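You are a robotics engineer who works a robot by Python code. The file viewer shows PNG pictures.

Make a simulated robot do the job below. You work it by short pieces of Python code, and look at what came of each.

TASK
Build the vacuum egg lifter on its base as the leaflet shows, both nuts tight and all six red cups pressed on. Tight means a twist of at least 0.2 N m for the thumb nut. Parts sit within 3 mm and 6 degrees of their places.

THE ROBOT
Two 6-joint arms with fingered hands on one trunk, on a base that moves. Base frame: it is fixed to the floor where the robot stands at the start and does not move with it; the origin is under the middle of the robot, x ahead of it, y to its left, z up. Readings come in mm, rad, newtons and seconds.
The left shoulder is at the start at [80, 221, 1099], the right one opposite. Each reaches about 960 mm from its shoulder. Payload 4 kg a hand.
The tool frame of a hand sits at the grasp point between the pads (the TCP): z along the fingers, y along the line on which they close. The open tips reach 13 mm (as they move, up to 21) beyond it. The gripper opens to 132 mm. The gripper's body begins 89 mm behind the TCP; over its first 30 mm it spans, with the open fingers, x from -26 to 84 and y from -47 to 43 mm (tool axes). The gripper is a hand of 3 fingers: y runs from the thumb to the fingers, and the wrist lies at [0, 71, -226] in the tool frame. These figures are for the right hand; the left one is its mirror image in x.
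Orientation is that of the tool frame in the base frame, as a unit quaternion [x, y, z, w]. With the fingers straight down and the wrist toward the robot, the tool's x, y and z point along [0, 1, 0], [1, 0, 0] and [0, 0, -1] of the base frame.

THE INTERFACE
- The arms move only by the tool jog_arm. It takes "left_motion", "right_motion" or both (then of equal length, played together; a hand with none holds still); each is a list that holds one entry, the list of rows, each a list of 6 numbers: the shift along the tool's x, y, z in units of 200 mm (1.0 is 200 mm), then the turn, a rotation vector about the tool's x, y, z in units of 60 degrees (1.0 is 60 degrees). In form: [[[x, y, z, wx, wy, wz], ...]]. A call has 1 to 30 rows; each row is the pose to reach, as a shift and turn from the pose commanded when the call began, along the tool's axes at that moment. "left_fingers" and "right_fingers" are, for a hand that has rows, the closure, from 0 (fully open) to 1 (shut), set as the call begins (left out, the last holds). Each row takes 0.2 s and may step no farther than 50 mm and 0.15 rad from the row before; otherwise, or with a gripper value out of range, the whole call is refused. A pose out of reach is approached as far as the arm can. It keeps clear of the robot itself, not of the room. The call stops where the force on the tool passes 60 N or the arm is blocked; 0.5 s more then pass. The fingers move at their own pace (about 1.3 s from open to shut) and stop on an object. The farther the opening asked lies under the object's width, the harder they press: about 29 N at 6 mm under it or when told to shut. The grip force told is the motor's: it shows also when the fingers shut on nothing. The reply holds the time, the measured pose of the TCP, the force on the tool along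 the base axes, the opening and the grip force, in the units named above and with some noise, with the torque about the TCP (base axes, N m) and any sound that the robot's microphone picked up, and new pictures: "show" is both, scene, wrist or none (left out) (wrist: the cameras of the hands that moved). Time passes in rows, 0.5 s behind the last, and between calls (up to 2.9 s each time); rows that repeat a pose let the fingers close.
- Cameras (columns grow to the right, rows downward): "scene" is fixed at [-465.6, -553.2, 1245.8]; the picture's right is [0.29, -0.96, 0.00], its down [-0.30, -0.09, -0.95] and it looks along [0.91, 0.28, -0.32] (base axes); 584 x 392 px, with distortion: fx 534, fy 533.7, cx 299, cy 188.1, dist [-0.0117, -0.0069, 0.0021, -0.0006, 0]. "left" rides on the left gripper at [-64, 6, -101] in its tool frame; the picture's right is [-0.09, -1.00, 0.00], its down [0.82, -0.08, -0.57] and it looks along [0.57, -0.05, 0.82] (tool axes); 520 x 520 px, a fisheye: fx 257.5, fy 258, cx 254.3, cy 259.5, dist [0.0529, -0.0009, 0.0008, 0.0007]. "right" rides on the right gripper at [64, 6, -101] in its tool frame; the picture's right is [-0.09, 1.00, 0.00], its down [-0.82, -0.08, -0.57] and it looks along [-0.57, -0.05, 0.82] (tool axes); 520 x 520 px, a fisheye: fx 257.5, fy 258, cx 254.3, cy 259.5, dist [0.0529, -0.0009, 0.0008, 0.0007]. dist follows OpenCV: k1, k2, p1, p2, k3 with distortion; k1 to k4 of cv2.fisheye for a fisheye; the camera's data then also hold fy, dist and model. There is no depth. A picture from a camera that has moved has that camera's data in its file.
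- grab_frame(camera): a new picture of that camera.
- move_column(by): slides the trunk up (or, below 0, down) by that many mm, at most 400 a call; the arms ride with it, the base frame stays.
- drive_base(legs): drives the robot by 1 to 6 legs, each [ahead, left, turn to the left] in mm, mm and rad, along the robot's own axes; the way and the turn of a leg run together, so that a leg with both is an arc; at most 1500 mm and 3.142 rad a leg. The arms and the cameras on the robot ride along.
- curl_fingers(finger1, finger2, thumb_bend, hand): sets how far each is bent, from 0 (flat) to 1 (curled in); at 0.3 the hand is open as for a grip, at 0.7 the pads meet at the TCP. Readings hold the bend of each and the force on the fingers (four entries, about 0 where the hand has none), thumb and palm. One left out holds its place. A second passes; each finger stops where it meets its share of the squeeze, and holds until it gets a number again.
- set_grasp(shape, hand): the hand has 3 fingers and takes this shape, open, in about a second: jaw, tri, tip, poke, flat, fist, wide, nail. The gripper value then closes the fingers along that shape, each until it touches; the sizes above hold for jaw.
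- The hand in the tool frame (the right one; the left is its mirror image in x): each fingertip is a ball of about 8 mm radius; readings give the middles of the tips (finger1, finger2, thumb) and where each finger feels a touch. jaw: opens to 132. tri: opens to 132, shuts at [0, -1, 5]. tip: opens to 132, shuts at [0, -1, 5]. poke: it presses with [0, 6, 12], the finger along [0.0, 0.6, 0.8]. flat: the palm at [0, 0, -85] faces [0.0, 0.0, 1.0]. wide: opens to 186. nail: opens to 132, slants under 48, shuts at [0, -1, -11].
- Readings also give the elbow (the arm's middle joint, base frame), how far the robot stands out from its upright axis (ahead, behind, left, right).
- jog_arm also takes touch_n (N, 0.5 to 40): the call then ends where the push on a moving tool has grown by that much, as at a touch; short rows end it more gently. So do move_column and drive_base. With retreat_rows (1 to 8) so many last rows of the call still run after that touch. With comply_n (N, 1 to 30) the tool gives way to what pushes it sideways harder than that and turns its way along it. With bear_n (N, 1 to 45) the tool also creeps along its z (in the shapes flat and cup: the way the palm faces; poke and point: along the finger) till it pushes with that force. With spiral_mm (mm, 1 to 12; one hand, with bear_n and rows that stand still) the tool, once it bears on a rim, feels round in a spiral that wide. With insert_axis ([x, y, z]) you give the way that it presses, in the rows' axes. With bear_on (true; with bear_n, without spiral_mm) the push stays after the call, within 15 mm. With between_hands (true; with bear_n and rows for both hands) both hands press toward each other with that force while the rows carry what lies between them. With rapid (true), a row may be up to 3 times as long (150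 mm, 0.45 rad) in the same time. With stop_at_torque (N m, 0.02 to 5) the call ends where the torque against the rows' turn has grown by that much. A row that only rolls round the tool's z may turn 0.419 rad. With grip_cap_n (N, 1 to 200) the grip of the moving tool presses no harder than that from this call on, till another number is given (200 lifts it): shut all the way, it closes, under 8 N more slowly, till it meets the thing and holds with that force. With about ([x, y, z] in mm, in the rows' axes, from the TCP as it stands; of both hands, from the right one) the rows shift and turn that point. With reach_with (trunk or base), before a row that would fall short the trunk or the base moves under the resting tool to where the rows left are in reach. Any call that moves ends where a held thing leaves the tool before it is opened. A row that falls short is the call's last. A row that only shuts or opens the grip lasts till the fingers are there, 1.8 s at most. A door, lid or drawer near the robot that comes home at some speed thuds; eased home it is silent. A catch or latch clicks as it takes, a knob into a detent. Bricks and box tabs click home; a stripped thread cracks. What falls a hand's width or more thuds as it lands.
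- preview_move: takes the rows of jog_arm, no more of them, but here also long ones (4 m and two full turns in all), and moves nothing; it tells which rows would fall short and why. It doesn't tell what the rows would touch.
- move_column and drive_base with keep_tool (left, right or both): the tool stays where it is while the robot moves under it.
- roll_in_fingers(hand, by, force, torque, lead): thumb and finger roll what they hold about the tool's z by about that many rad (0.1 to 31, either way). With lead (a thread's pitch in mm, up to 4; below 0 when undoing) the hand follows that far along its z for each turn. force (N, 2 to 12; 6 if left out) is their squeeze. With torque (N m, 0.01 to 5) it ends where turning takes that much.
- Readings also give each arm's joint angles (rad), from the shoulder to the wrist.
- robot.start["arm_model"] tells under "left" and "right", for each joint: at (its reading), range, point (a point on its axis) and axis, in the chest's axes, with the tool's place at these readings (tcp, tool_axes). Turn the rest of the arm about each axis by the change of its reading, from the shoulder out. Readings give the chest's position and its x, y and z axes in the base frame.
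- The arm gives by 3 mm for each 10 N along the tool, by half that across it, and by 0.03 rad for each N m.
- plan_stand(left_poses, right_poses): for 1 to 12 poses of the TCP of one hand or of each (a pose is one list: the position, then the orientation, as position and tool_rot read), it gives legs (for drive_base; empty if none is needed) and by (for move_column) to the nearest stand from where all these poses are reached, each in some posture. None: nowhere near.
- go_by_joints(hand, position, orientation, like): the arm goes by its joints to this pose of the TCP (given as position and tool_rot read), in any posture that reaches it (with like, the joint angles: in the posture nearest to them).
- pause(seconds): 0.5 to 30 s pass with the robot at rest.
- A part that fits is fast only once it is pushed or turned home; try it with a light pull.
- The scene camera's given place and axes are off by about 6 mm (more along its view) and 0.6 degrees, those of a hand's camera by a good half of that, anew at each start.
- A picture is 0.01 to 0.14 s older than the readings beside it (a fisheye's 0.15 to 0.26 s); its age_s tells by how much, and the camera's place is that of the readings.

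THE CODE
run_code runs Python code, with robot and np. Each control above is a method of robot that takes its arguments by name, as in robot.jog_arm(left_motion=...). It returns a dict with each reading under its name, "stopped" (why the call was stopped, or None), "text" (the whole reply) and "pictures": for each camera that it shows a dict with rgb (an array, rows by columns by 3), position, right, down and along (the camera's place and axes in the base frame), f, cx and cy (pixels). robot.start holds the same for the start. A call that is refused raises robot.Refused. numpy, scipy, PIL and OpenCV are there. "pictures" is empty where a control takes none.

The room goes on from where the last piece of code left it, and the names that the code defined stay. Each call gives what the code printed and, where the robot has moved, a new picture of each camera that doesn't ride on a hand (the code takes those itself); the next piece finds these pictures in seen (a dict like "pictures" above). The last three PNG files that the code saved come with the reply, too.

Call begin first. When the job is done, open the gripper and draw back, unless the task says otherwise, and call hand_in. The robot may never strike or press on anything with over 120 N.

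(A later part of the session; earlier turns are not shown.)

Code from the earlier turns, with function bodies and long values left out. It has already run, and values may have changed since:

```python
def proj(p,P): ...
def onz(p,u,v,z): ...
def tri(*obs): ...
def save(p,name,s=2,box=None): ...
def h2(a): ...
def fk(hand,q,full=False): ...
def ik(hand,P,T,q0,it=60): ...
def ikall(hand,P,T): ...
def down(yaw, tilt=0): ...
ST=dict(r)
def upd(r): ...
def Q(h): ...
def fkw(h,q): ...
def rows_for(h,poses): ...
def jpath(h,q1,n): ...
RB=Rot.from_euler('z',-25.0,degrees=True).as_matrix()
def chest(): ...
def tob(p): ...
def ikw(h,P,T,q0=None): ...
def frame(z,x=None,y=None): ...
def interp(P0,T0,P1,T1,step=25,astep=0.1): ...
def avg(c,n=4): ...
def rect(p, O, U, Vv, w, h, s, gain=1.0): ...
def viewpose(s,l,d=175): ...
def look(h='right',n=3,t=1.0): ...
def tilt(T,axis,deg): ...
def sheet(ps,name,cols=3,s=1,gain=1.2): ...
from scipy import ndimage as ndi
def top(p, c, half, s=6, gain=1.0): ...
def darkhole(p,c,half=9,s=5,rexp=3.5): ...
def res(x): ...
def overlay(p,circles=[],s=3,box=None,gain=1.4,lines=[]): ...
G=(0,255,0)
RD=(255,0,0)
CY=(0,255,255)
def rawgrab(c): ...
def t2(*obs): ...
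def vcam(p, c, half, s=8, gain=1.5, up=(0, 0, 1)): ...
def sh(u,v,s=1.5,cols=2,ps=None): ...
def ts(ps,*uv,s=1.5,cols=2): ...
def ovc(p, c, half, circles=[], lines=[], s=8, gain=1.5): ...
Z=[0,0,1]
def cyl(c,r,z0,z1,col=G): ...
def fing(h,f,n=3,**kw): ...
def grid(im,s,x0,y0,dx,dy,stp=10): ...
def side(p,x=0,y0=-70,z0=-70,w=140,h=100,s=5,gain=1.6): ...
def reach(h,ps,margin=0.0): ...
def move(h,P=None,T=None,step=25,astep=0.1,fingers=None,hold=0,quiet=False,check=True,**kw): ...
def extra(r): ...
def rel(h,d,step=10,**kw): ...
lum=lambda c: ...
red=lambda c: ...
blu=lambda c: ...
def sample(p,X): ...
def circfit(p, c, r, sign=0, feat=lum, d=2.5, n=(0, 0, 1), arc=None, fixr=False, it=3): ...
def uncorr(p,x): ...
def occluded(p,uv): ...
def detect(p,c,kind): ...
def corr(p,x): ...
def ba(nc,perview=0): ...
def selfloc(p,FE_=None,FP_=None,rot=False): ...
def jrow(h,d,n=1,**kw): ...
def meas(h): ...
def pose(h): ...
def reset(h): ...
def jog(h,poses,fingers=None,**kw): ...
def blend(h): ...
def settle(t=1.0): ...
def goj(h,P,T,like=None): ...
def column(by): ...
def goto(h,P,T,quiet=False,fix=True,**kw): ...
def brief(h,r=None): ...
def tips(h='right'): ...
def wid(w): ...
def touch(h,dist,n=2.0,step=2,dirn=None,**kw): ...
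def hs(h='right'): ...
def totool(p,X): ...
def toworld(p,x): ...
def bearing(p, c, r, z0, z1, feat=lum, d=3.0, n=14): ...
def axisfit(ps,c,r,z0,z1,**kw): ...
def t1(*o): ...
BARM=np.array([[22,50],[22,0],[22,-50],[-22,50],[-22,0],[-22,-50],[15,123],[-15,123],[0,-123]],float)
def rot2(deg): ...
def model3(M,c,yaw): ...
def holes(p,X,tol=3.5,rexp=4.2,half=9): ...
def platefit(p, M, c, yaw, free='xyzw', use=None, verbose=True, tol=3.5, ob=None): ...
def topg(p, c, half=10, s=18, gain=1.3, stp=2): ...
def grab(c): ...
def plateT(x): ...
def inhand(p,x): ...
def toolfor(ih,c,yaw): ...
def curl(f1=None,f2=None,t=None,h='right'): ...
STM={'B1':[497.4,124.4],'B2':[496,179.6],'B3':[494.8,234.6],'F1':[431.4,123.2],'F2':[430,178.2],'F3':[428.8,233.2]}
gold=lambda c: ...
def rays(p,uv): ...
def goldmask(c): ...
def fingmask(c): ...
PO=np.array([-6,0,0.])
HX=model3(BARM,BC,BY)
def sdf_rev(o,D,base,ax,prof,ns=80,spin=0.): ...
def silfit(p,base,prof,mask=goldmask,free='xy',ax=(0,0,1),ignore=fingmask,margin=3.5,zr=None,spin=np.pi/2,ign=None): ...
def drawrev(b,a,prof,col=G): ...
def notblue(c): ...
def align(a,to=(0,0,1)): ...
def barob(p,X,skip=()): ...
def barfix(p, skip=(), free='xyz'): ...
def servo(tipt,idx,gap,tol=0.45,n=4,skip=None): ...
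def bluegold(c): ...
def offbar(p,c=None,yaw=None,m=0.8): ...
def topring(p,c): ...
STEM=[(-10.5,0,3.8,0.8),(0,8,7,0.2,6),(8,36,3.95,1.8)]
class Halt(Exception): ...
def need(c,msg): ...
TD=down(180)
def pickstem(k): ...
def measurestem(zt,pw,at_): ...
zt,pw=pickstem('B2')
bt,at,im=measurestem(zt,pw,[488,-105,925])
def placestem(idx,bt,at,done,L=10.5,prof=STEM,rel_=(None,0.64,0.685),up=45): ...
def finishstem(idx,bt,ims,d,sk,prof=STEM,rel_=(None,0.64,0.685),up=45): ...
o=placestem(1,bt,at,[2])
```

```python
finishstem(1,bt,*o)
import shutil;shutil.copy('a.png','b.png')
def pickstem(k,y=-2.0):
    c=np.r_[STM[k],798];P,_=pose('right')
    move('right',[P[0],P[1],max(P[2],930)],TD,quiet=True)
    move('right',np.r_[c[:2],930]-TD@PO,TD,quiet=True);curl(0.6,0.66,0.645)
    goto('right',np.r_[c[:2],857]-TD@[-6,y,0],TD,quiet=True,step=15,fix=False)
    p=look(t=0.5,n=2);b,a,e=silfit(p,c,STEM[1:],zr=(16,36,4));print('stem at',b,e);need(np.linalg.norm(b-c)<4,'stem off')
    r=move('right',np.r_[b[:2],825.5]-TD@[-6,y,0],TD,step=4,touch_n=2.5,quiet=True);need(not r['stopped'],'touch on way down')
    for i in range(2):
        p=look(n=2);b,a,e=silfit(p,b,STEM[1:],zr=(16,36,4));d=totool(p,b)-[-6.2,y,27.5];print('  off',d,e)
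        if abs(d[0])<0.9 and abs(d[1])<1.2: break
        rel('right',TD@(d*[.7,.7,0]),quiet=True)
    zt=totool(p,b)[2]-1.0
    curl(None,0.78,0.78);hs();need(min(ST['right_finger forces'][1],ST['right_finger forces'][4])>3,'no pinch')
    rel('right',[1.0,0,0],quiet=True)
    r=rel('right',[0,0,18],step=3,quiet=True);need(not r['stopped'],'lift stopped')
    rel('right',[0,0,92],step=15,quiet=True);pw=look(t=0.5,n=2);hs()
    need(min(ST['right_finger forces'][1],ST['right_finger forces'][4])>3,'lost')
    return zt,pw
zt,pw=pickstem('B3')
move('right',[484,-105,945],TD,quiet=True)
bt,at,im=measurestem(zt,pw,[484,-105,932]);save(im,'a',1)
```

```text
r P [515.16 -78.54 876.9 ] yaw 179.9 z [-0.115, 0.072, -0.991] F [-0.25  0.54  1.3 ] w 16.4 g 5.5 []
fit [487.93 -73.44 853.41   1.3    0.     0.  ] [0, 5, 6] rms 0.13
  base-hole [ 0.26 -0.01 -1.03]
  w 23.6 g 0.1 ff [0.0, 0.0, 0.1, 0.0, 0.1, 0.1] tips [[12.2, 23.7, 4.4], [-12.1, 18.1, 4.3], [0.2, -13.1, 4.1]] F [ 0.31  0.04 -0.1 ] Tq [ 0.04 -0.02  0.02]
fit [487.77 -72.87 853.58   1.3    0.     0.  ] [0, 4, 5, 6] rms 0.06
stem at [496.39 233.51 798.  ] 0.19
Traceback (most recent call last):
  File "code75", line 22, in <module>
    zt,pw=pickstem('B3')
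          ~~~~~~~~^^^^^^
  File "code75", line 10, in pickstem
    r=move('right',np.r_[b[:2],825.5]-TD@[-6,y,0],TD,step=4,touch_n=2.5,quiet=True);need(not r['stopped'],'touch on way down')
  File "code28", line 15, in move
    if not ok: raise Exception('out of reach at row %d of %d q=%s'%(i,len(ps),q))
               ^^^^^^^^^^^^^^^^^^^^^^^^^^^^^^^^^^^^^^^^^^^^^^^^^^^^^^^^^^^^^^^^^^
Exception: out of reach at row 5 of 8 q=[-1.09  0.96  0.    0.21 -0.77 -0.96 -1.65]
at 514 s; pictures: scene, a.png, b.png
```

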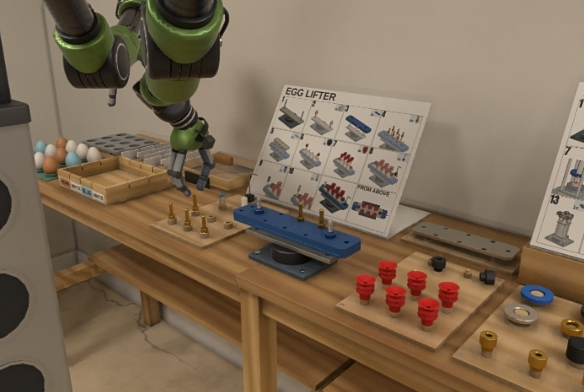

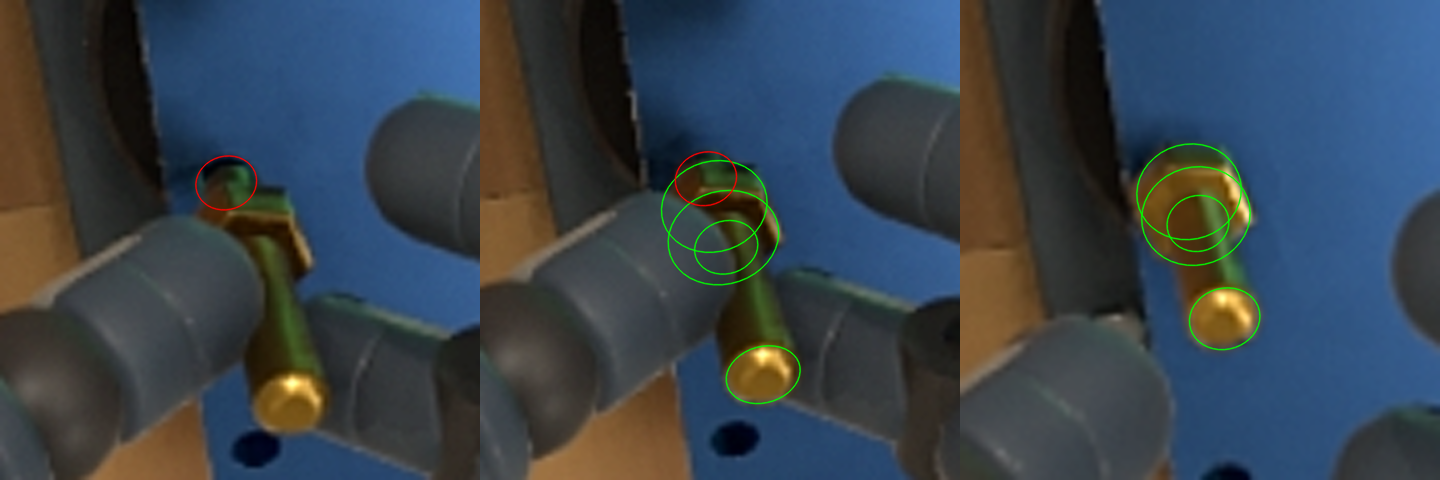

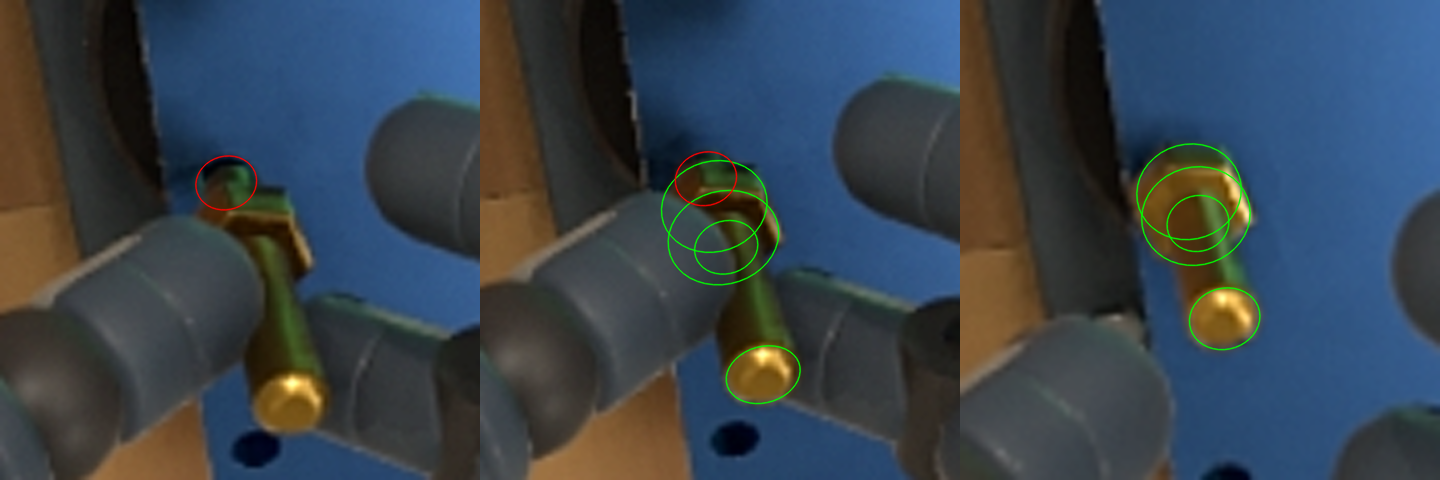

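```python
rel('right',[0,0,140],step=20,quiet=True)
r=column(-70);print(extra(r));brief('right');brief('left')
zt,pw=pickstem('B3')
move('right',[484,-105,945],TD,quiet=True)
bt,at,im=measurestem(zt,pw,[484,-105,932]);save(im,'a',1)
```

```text
[]
r P [491.92 228.5  927.3 ] yaw 180.3 z [-0.003, -0.001, -1.0] F [-0.79  0.51  1.3 ] w 29.8 g 0.1 
l P [578.9  577.45 960.4 ] yaw 356.5 z [0.331, 0.345, -0.878] F [ 0.18  0.08 -0.2 ] w 131.8 g 0.0 
stem at [495.72 234.11 798.  ] 0.18
  off [-0.91 -0.24 -0.2 ] 0.17
  off [-0.18  0.11  0.35] 0.15
  w 21.2 g 4.2 ff [0.0, 3.8, 0.0, 0.1, 3.9, 0.0] tips [[12.2, 23.7, 4.4], [-12.3, 8.7, 1.8], [0.2, -9.3, 1.2]] F [-0.39  0.59 -0.8 ] Tq [-0.02 -0.02  0.  ]
  w 21.0 g 4.2 ff [0.0, 4.1, 0.0, 0.0, 4.2, 0.0] tips [[12.2, 23.7, 4.4], [-12.3, 8.7, 1.8], [0.6, -10.7, 3.5]] F [-0.21 -0.98 -0.1 ] Tq [0.   0.01 0.01]
in hand [-5.98 -1.52 26.84] [-0.01  0.45] 0.11
at 539 s; pictures: scene, a.png
```

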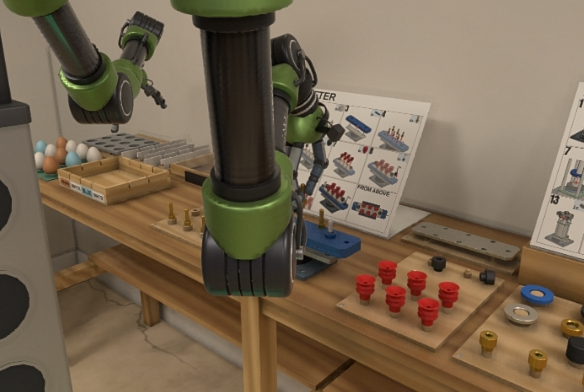

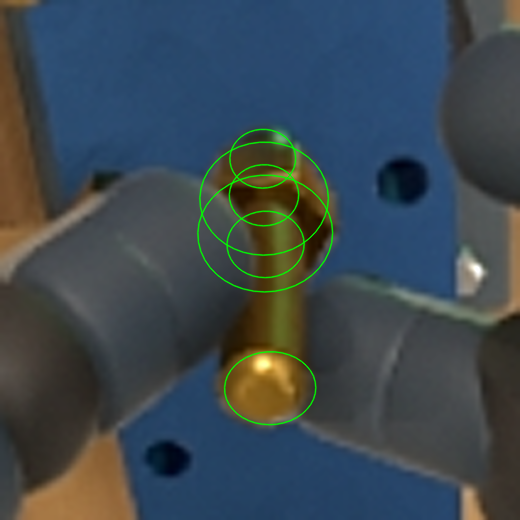

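```python
rel('right',[0,0,8],quiet=True)
o=placestem(0,bt,at,[1,2]);need(o[1][2]<8.5,'shallow');finishstem(0,bt,*o,rel_=(None,0.65,0.66))
```

```text
fit [487.92 -73.33 853.81   1.3    0.     0.  ] [4, 5, 6] rms 0.24
  need [ 0.28  0.98 -1.9 ]
fit [487.95 -73.68 853.08   1.3    0.     0.  ] [4, 5, 6] rms 0.15
  need [ 0.15  0.7  -0.09]
fit [487.77 -73.97 853.25   1.3    0.     0.  ] [4, 5, 6] rms 0.22
  need [ 0.57 -0.32 -0.33]
fit [487.81 -74.13 853.21   1.3    0.     0.  ] [4, 5, 6] rms 0.17
  need [ 0.61 -0.31 -0.26]
r P [508.58 -27.76 886.7 ] yaw 180.3 z [-0.006, 0.006, -1.0] F [-0.42 -0.53  0.1 ] w 21.0 g 4.3 []
fit [487.85 -73.71 853.15   1.3    0.     0.  ] [4, 5, 6] rms 0.03
  base-hole [-0.03  1.09  6.99]
r P [507.35 -28.67 880.4 ] yaw 180.3 z [-0.006, 0.006, -1.0] F [0.73 0.56 0.4 ] w 21.1 g 4.4 ["stopped in row 13 (right hand): the force on the tool changed by as much as was asked; the commanded pose now lies on the row's line, as far along as the tool got"]
fit [487.31 -73.29 853.4    1.3    0.     0.  ] [4, 6] rms 0.10
  base-hole [0.06 0.39 0.34]
  w 26.1 g 0.1 ff [0.0, 0.1, 0.0, 0.0, 0.0, 0.1] tips [[12.2, 23.7, 4.4], [-12.4, 15.9, 5.5], [0.1, -15.0, 3.8]] F [ 0.03 -0.54  0.  ] Tq [ 0.03  0.01 -0.02]
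fit [487.76 -74.09 853.88   1.3    0.     0.  ] [4, 5, 6] rms 0.06
at 560 s; pictures: scene, a.png
```

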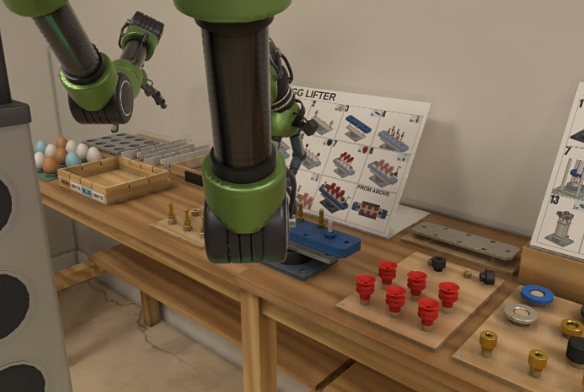

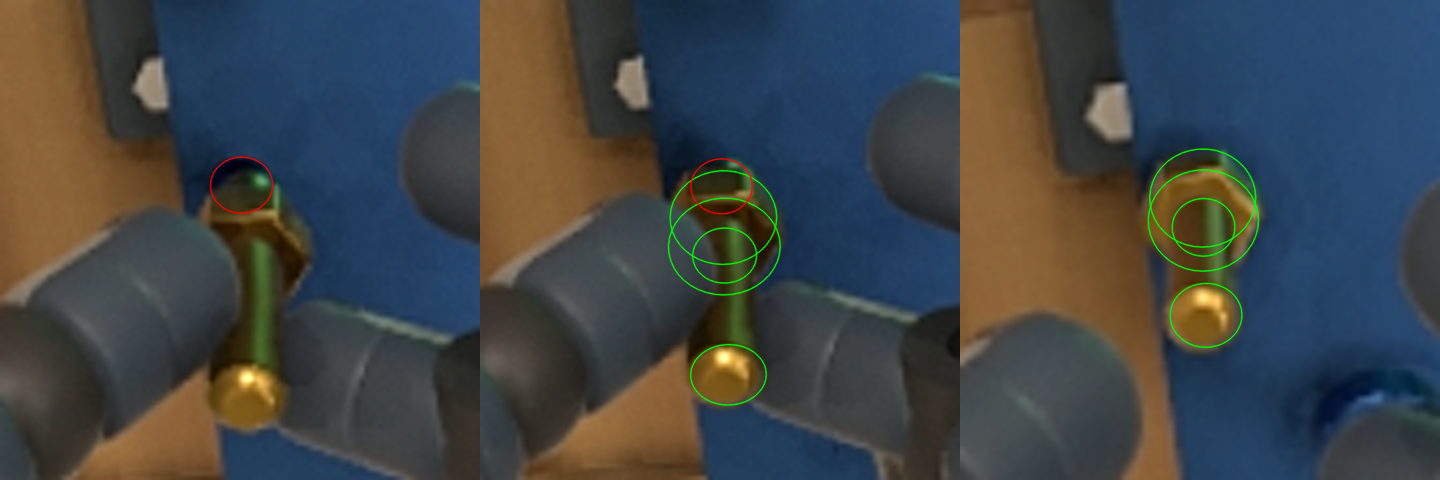

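```python
def move_safe(P,T,z=945):
    P0,T0=pose('right')
    if P0[2]<z-1: move('right',[P0[0],P0[1],z],T0,quiet=True)
    move('right',[P[0],P[1],max(z,P[2])],T,quiet=True)
rel('right',[0,0,10],quiet=True)
zt,pw=pickstem('F1')
move_safe([482,-105,945],TD)
bt,at,im=measurestem(zt,pw,[482,-105,936]);save(im,'a',1)
```

```text
stem at [432.85 122.96 798.  ] 0.21
  off [ 1.02 -1.25  0.58] 0.14
  off [-0.32  0.32 -0.09] 0.15
  w 19.5 g 4.6 ff [0.0, 4.9, 0.1, 0.0, 4.7, 0.0] tips [[12.2, 23.7, 4.4], [-11.5, 8.4, 2.9], [-0.2, -8.5, 2.3]] F [-0.21  0.68  1.3 ] Tq [-0.04  0.   -0.03]
  w 19.7 g 5.1 ff [0.1, 4.9, 0.0, 0.1, 4.9, 0.0] tips [[12.2, 23.7, 4.4], [-11.5, 8.4, 2.9], [-0.2, -8.5, 2.3]] F [ 0.13 -0.27  0.4 ] Tq [-0.01 -0.    0.01]
in hand [-6.12 -1.98 26.42] [-3.96  4.08] 0.1
at 582 s; pictures: scene, a.png
```

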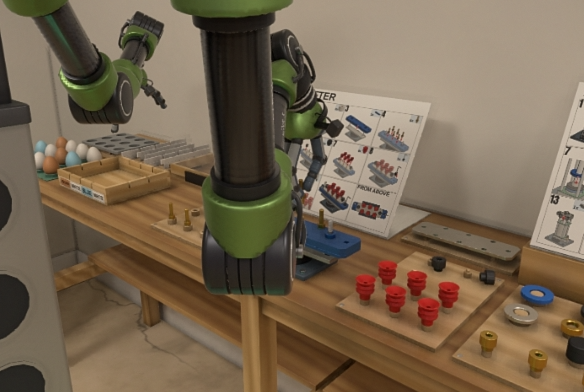

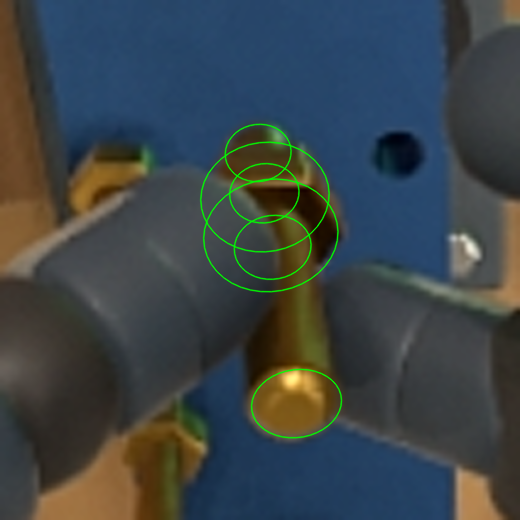

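```python
o=placestem(3,bt,at,[0,1,2]);need(o[1][2]<8.5,'shallow');finishstem(3,bt,*o,rel_=(None,0.65,0.68),up=50)
```

```text
fit [487.04 -73.64 853.56   1.3    0.     0.  ] [4, 5, 7] rms 0.13
  need [-0.86 -1.1  -3.13]
fit [487.46 -73.3  853.58   1.3    0.     0.  ] [4, 5, 7] rms 0.23
  need [-0.07  0.89 -0.09]
fit [487.38 -73.17 853.1    1.3    0.     0.  ] [4, 5, 7] rms 0.10
  need [ 0.48 -0.12 -0.29]
fit [487.43 -73.19 852.99   1.3    0.     0.  ] [4, 5, 7] rms 0.18
  need [ 0.45 -0.11 -0.3 ]
r P [465.2  -33.87 883.5 ] yaw 180.4 z [-0.066, 0.07, -0.995] F [ 0.26 -0.32 -0.8 ] w 19.7 g 4.6 []
fit [487.38 -73.29 853.28   1.3    0.     0.  ] [4, 5, 7] rms 0.22
  base-hole [ 0.6  -0.88  4.92]
r P [465.48 -31.64 878.3 ] yaw 180.4 z [-0.067, 0.073, -0.995] F [-0.18  0.14  0.  ] w 19.7 g 5.6 []
fit [487.79 -73.87 853.4    1.3    0.     0.  ] [4, 7] rms 0.17
  base-hole [ 0.21  0.7  -1.06]
  w 23.9 g 0.0 ff [0.1, 0.0, 0.0, 0.0, 0.1, 0.1] tips [[12.2, 23.7, 4.4], [-12.0, 15.8, 5.0], [-0.1, -13.0, 3.3]] F [ 0.92  1.09 -0.2 ] Tq [-0.   -0.02 -0.02]
fit [487.75 -73.74 853.73   1.3    0.     0.  ] [4, 5, 7] rms 0.12
at 602 s; pictures: scene, a.png
```

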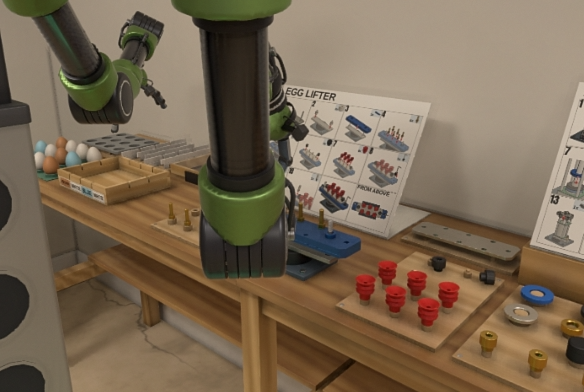

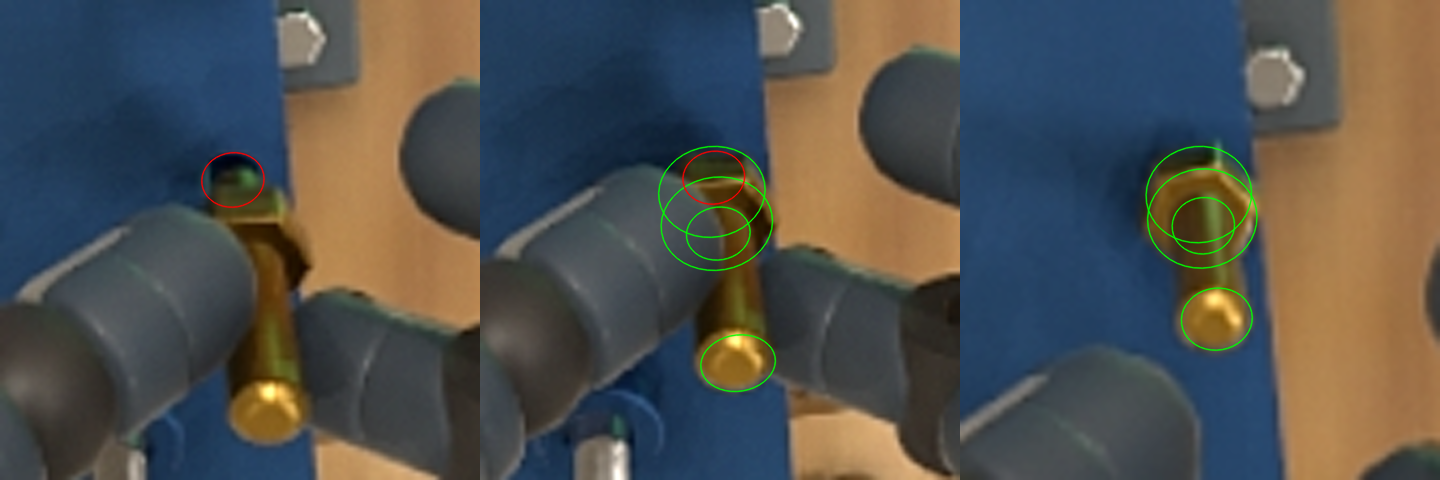

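```python
rel('right',[0,0,10],quiet=True)
zt,pw=pickstem('F2')
move_safe([485,-115,945],TD)
bt,at,im=measurestem(zt,pw,[485,-115,936]);save(im,'a',1)
```

```text
stem at [430.92 177.88 798.  ] 0.19
  off [ 1.07 -0.01 -0.42] 0.16
  off [ 0.65 -0.59 -0.23] 0.16
  w 19.1 g 5.9 ff [0.0, 5.2, 0.0, 0.1, 5.4, 0.1] tips [[12.2, 23.7, 4.4], [-12.0, 9.0, 1.9], [0.7, -8.0, 2.6]] F [-0.21  0.45 -0.8 ] Tq [ 0.04 -0.02  0.  ]
  w 19.1 g 5.5 ff [0.0, 5.5, 0.0, 0.0, 5.3, 0.0] tips [[12.2, 23.7, 4.4], [-12.0, 9.0, 1.9], [0.7, -8.0, 2.6]] F [-0.09 -0.04 -0.6 ] Tq [0.01 0.   0.01]
in hand [-4.98 -0.94 26.26] [-3.76  2.63] 0.16
at 626 s; pictures: scene, a.png
```

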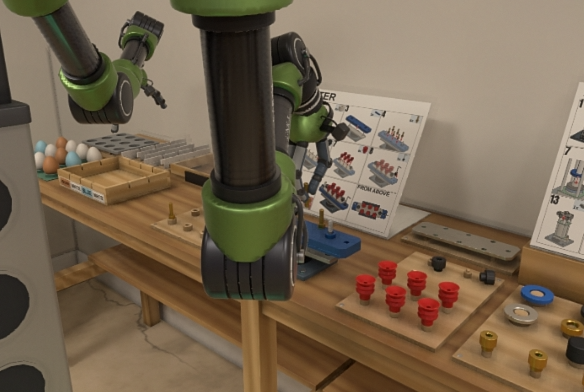

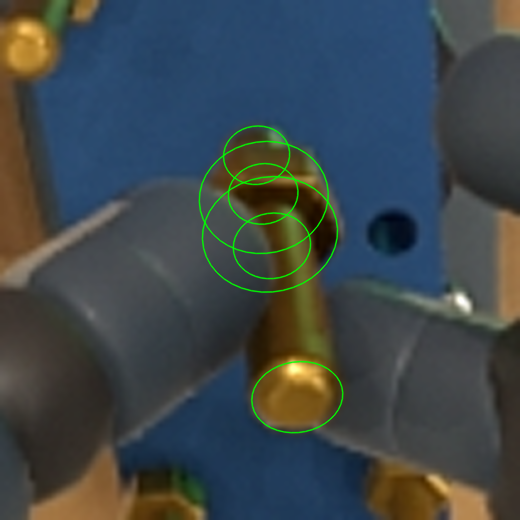

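```python
o=placestem(4,bt,at,[0,1,2,3]);need(o[1][2]<8.5,'shallow');finishstem(4,bt,*o,rel_=(None,0.65,0.68),up=50)
```

```text
fit [487.79 -73.85 853.4    1.3    0.     0.  ] [5, 7] rms 0.24
  need [ 0.75  0.11 -1.77]
fit [488.02 -73.65 853.4    1.3    0.     0.  ] [5, 7] rms 0.10
  need [ 0.52 -0.24 -0.74]
fit [488.11 -73.55 853.4    1.3    0.     0.  ] [5, 7] rms 0.30
  need [ 0.38 -0.26 -0.58]
fit [487.38 -73.93 853.4    1.3    0.     0.  ] [5, 7] rms 0.10
  need [-0.73 -0.27  1.45]
r P [468.1  -80.08 884.4 ] yaw 180.0 z [-0.065, 0.051, -0.997] F [ 0.55  0.48 -0.8 ] w 19.0 g 6.0 []
fit [487.75 -73.67 853.4    1.3    0.     0.  ] [5, 7] rms 0.15
  base-hole [ 0.71 -0.12  4.73]
r P [465.1  -81.69 878.7 ] yaw 180.0 z [-0.065, 0.051, -0.997] F [0.2  0.76 2.4 ] w 18.9 g 6.0 []
fit [486.87 -74.29 853.6    1.3    0.     0.  ] [5, 6, 7] rms 0.17
  base-hole [ 0.26  0.14 -1.08]
  w 23.3 g 0.0 ff [0.0, 0.0, 0.0, 0.0, 0.1, 0.0] tips [[12.2, 23.7, 4.4], [-11.4, 16.3, 5.2], [0.1, -12.2, 3.2]] F [ 0.34 -0.73 -0.5 ] Tq [ 0.01 -0.02 -0.02]
fit [487.66 -74.67 853.4    1.3    0.     0.  ] [5, 7] rms 0.22
at 645 s; pictures: scene, a.png
```

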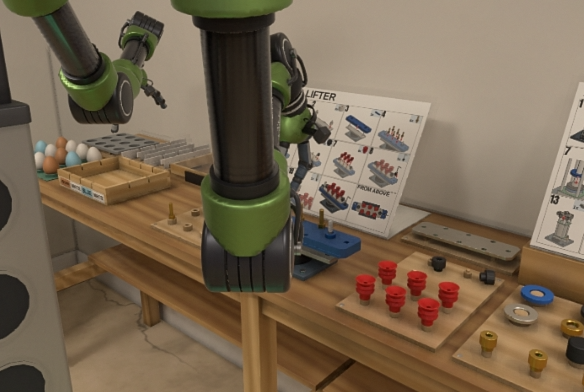

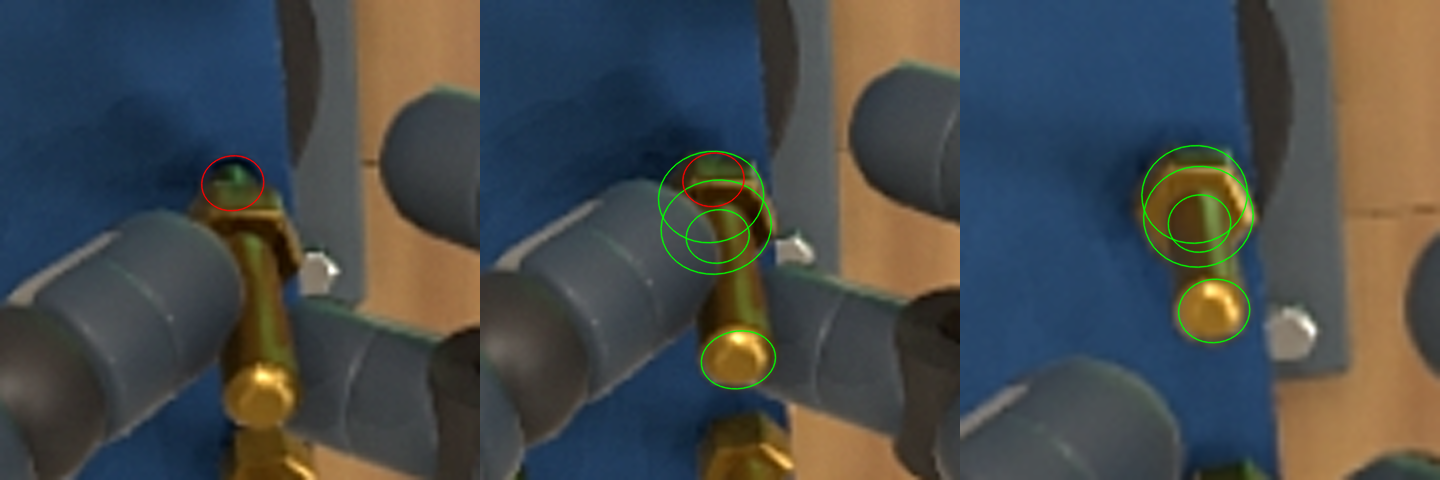

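```python
rel('right',[0,0,10],quiet=True)
zt,pw=pickstem('F3')
move_safe([487,-115,945],TD)
bt,at,im=measurestem(zt,pw,[487,-115,936]);save(im,'a',1)
```

```text
stem at [430.62 232.38 798.  ] 0.24
  off [-18.56   1.92 102.49] 0.21
  off [-18.56   1.92 102.49] 0.21
  w 14.8 g 0.0 ff [0.0, 0.0, 0.0, 0.0, 0.1, 0.0] tips [[12.2, 23.7, 4.4], [-12.0, 3.1, 0.5], [-0.3, -2.5, 0.4]] F [-0.54 -0.25 -0.3 ] Tq [ 0.01  0.02 -0.01]
Traceback (most recent call last):
  File "code82", line 3, in <module>
    zt,pw=pickstem('F3')
          ~~~~~~~~^^^^^^
  File "code75", line 16, in pickstem
    curl(None,0.78,0.78);hs();need(min(ST['right_finger forces'][1],ST['right_finger forces'][4])>3,'no pinch')
                              ~~~~^^^^^^^^^^^^^^^^^^^^^^^^^^^^^^^^^^^^^^^^^^^^^^^^^^^^^^^^^^^^^^^^^^^^^^^^^^^^^
  File "code72", line 5, in need
    if not c: raise Halt(msg)
              ^^^^^^^^^^^^^^^
Halt: no pinch
at 657 s; pictures: scene
```

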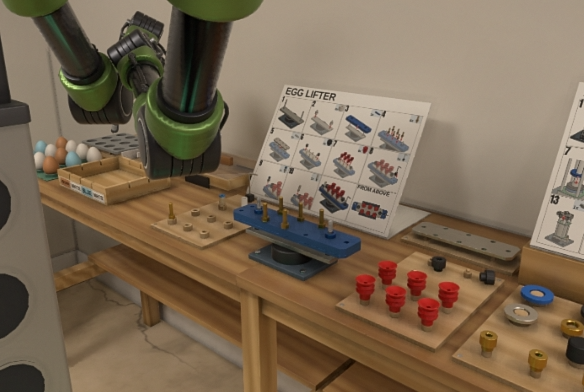

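```python
brief('right');brief('left');print(RB.T@np.array(ST['left_elbow']),RB.T@np.array(ST['right_elbow']),Q('left'),Q('right'))
P,T=pose('right');print(robot.preview_move(right_motion=[rows_for('right',interp(P,T,np.array([429,227,860.]),TD))])['text'])
```

```text
r P [431.15 208.33 928.9 ] yaw 180.2 z [-0.002, -0.003, -1.0] F [-0.54 -0.25 -0.3 ] w 14.8 g 0.0 
l P [578.9  577.45 960.3 ] yaw 356.5 z [0.331, 0.345, -0.878] F [-0.41 -0.3  -0.3 ] w 131.8 g 0.0 
[ 324.12  278.14 1073.5 ] [ 228.05 -102.42 1065.4 ] [ 0.72  0.65  0.    1.37 -0.54 -2.03 -0.83] [-1.17  0.63  0.    1.31 -0.63 -1.61 -2.11]
right hand would fall short: row 1, 2, 3 (row 1: the arm would meet the other arm; short by 23.0 mm and 0.0 rad; the last pose is in reach with the trunk moved by -150.0 mm; with reach_with the robot looks for a place from which the rows are in reach)
right fingertips at the last pose, as now bent (base frame): [[457.0, 24.0, 854.0], [486.0, 37.0, 859.0], [487.0, 23.0, 858.0]]
at 657 s; pictures: scene
```

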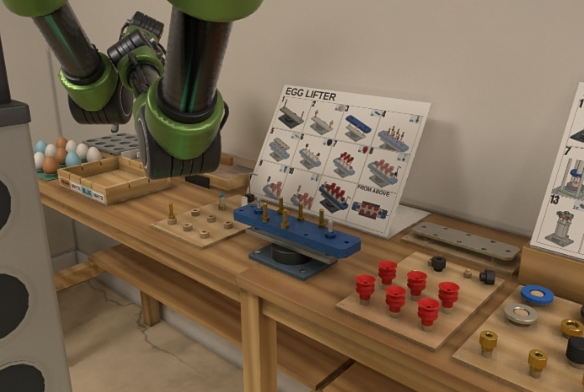

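```python
_jog=jog
def jog(h,poses,fingers=None,**kw):
    r=_jog(h,poses,fingers,**kw)
    if any('out of reach' in l for l in extra(r)): print(extra(r));raise Halt('fell short')
    return r
rel('right',[0,-60,0],quiet=True)
reset('left');q1=Q('left');q1[0]=1.2;q1[3]=1.65;q1[5]=-1.9
ps=jpath('left',q1,14);print(ps[-1][0]);r=jog('left',ps);brief('left',r);print(RB.T@np.array(ST['left_elbow']))
zt,pw=pickstem('F3')
move_safe([487,-115,945],TD)
bt,at,im=measurestem(zt,pw,[487,-115,936]);save(im,'a',1)
```

```text
[ 322.23  767.62 1089.54]
l P [ 322.5   767.17 1089.6 ] yaw 11.7 z [0.249, 0.739, -0.626] F [-0.71  0.33  0.7 ] w 131.8 g 0.0 []
[ 222.32  351.16 1073.1 ]
stem at [430.54 232.98 798.  ] 0.21
  off [-0.63 -1.07  0.25] 0.19
  w 19.9 g 4.8 ff [0.0, 4.8, 0.1, 0.0, 4.6, 0.0] tips [[12.2, 23.7, 4.4], [-12.4, 7.7, 2.6], [0.2, -10.0, 1.5]] F [-0.37 -0.39  0.8 ] Tq [ 0.02 -0.01 -0.01]
  w 19.5 g 4.7 ff [0.1, 5.2, 0.1, 0.0, 5.0, 0.1] tips [[12.2, 23.7, 4.4], [-11.0, 8.8, 2.2], [-0.2, -8.5, 2.3]] F [-0.08  0.4   0.3 ] Tq [-0.01 -0.02  0.  ]
in hand [-6.51 -1.87 26.75] [-2.23  2.82] 0.27
at 684 s; pictures: scene, a.png
```

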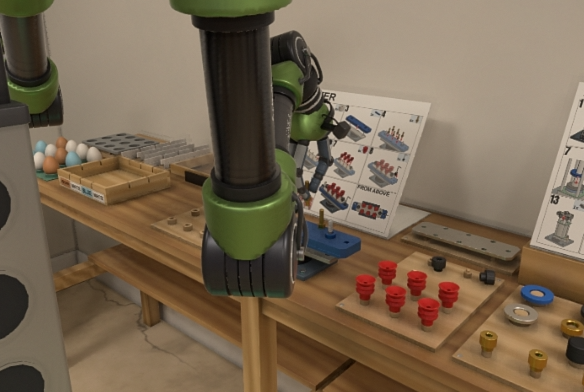

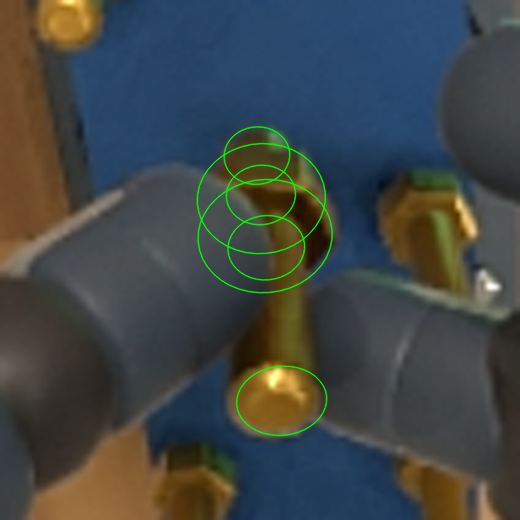

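```python
o=placestem(5,bt,at,[0,1,2,3,4])
```

```text
fit [488.15 -73.28 853.4    1.3    0.     0.  ] [8] rms 0.00
  need [ 0.83  0.5  -2.29]
fit [488.62 -74.02 853.4    1.3    0.     0.  ] [8] rms 0.00
  need [ 0.63  0.24 -0.68]
fit [488.15 -72.99 853.4    1.3    0.     0.  ] [8] rms 0.00
  need [-0.45  0.43  0.55]
fit [488.29 -73.22 853.4    1.3    0.     0.  ] [8] rms 0.00
  need [ 0.05 -0.86 -0.17]
r P [ 466.3  -131.34  885.  ] yaw 179.9 z [-0.035, 0.053, -0.998] F [-0.45  0.01 -0.5 ] w 19.4 g 4.6 []
fit [488.03 -73.64 853.4    1.3    0.     0.  ] [8] rms 0.00
  base-hole [-0.32  0.74  4.97]
at 696 s; pictures: scene, a.png
```

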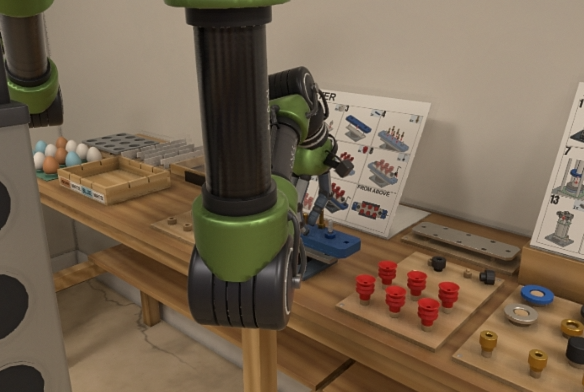

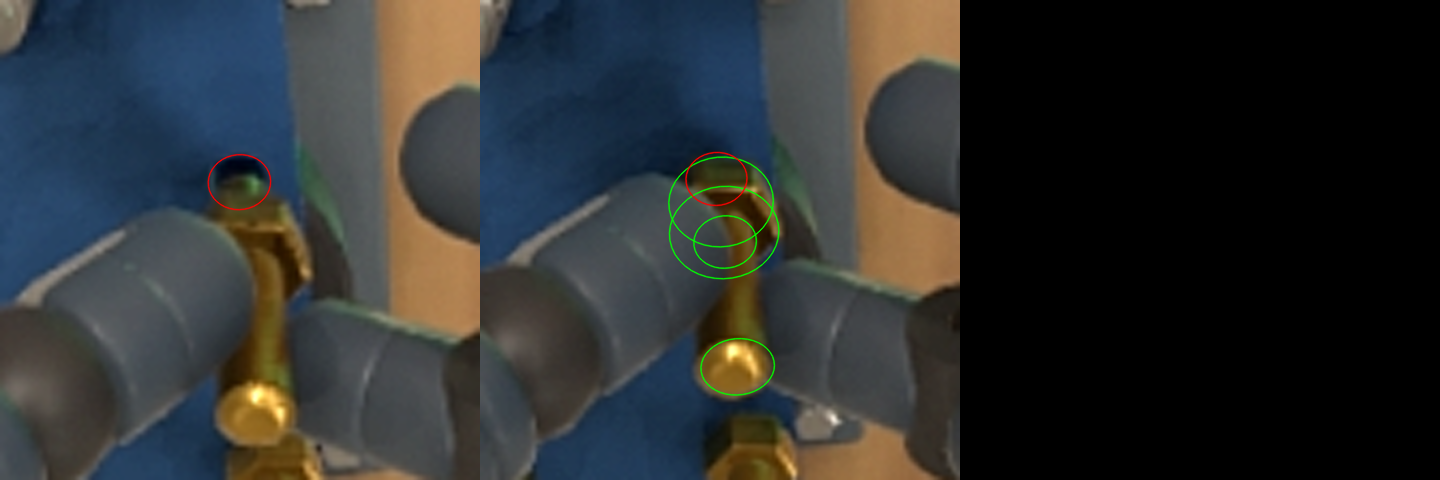

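```python
finishstem(5,bt,*o,rel_=(None,0.65,0.68),up=50)
rel('right',[0,0,10],quiet=True);fing('right',0,2)
goto('right',[487,-70,950],TD);p=look(t=0.5);x=barfix(p,skip=range(6));X=model3(BARM,x[:3],x[3])
save(overlay(p,sum([drawrev(c,np.array([0,0,1.]),STEM[1:]) for c in X[:6]],[]),3,(130,0,380,330)),'b',1)
for P in ([747,-291,808],[747,-291,900]): print(ikw('right',P,down(181.5),Q('right')))
```

```text
r P [ 466.28 -131.79  879.4 ] yaw 179.9 z [-0.035, 0.053, -0.998] F [ 0.1   0.27 -0.2 ] w 19.8 g 5.1 []
fit [487.09 -72.69 853.4    1.3    0.     0.  ] [6, 8] rms 0.27
  base-hole [ 0.75 -0.43 -0.46]
  w 23.6 g 0.1 ff [0.0, 0.0, 0.1, 0.0, 0.0, 0.1] tips [[12.2, 23.7, 4.4], [-11.9, 16.6, 5.3], [0.3, -12.1, 4.0]] F [-0.35  0.28  0.  ] Tq [ 0.01 -0.   -0.01]
fit [487.27 -73.8  853.83   1.3    0.     0.  ] [6, 7, 8] rms 0.13
r P [486.49 -70.06 949.2 ] yaw 180.3 z [-0.004, -0.007, -1.0] F [-0.22  0.01 -0.3 ] w 130.9 g 0.1 
fit [488.2  -74.17 853.4    1.3    0.     0.  ] [6, 7] rms 0.04
(array([-0.07,  0.47,  0.  ,  1.23, -0.03, -1.  , -3.  ]), np.float64(0.09129290730199077))
(array([-0.07,  0.51,  0.  ,  1.44, -0.03, -1.25, -3.  ]), np.float64(0.10033928465872892))
at 710 s; pictures: scene, a.png, b.png
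```

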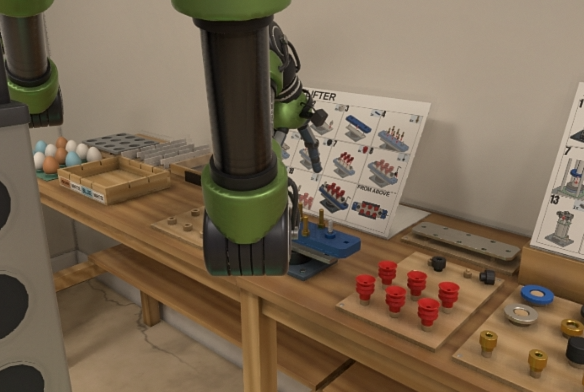

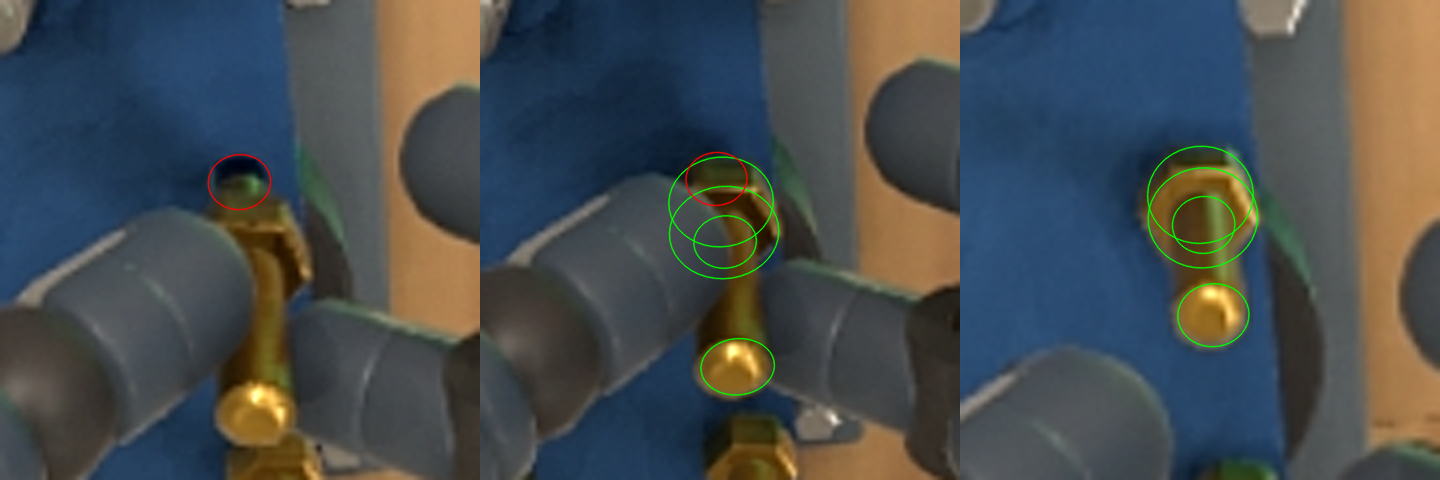

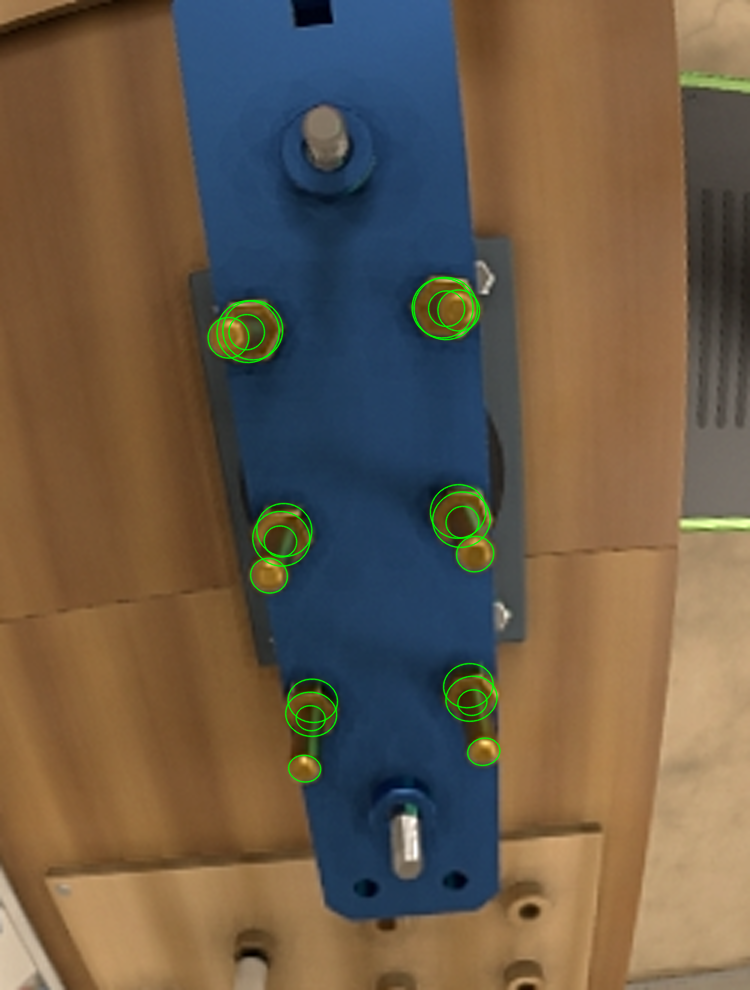

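```python
def drive(legs):
    r=upd(robot.drive_base(legs=legs));reset('left');reset('right');settle();print(extra(r),ST['robot x, y, heading'],chest()[0]);return r
move('right',[520,-100,990],TD,quiet=True)
drive([[0,-85,0]])
T=down(181.5)
for P in ([747,-291,808],[747,-291,930],[487,-73,870]): print(ikw('right',P,T,Q('right')))
move('right',[700,-280,960],T,fingers=wid(74),quiet=True)
goto('right',[747,-291.7,865],T)
PLM=np.array([[22,50],[22,0],[22,-50],[-22,50],[-22,0],[-22,-50],[0,88],[0,-88]],float)
p=look(t=0.5);x=platefit(p,PLM,[746.7,-291.7,804.1],1.5,'xyzwrt')
X=model3(PLM,x[:3],x[3])
save(overlay(p,[(c,4.5,Z,G) for c in X]+[([t[0],t[1],802],8,Z,CY) for t in tips()],2),'a',1)
save(grid(rect(p,x[:3]+rot2(x[3])@[45,115,0],rot2(x[3])@[0,-1,0],rot2(x[3])@[-1,0,0],230,90,5,1.3),5,-115,-45,1,1),'b',1)
```

```text
[] [-36.5, -199.9, -0.436] [  52.08 -194.74 1346.  ]
(array([-0.22,  0.51,  0.  ,  1.16, -0.15, -0.99, -2.91]), np.float64(1.6664848175556398e-06))
(array([-0.22,  0.57,  0.  ,  1.43, -0.13, -1.31, -2.96]), np.float64(1.8686672232072694e-06))
(array([-0.87,  0.22,  0.  ,  1.78, -0.5 , -1.5 , -2.39]), np.float64(3.218804897103768e-05))
r P [ 749.08 -293.64  864.  ] yaw 181.2 z [0.0, 0.0, -1.0] F [ 0.18 -0.14  0.3 ] w 74.4 g 0.1 
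fit [ 747.01 -292.38  804.03    1.37    0.81    0.09] [0, 1, 2, 3, 4, 5, 6, 7] rms 0.17
at 721 s; pictures: scene, a.png, b.png
```

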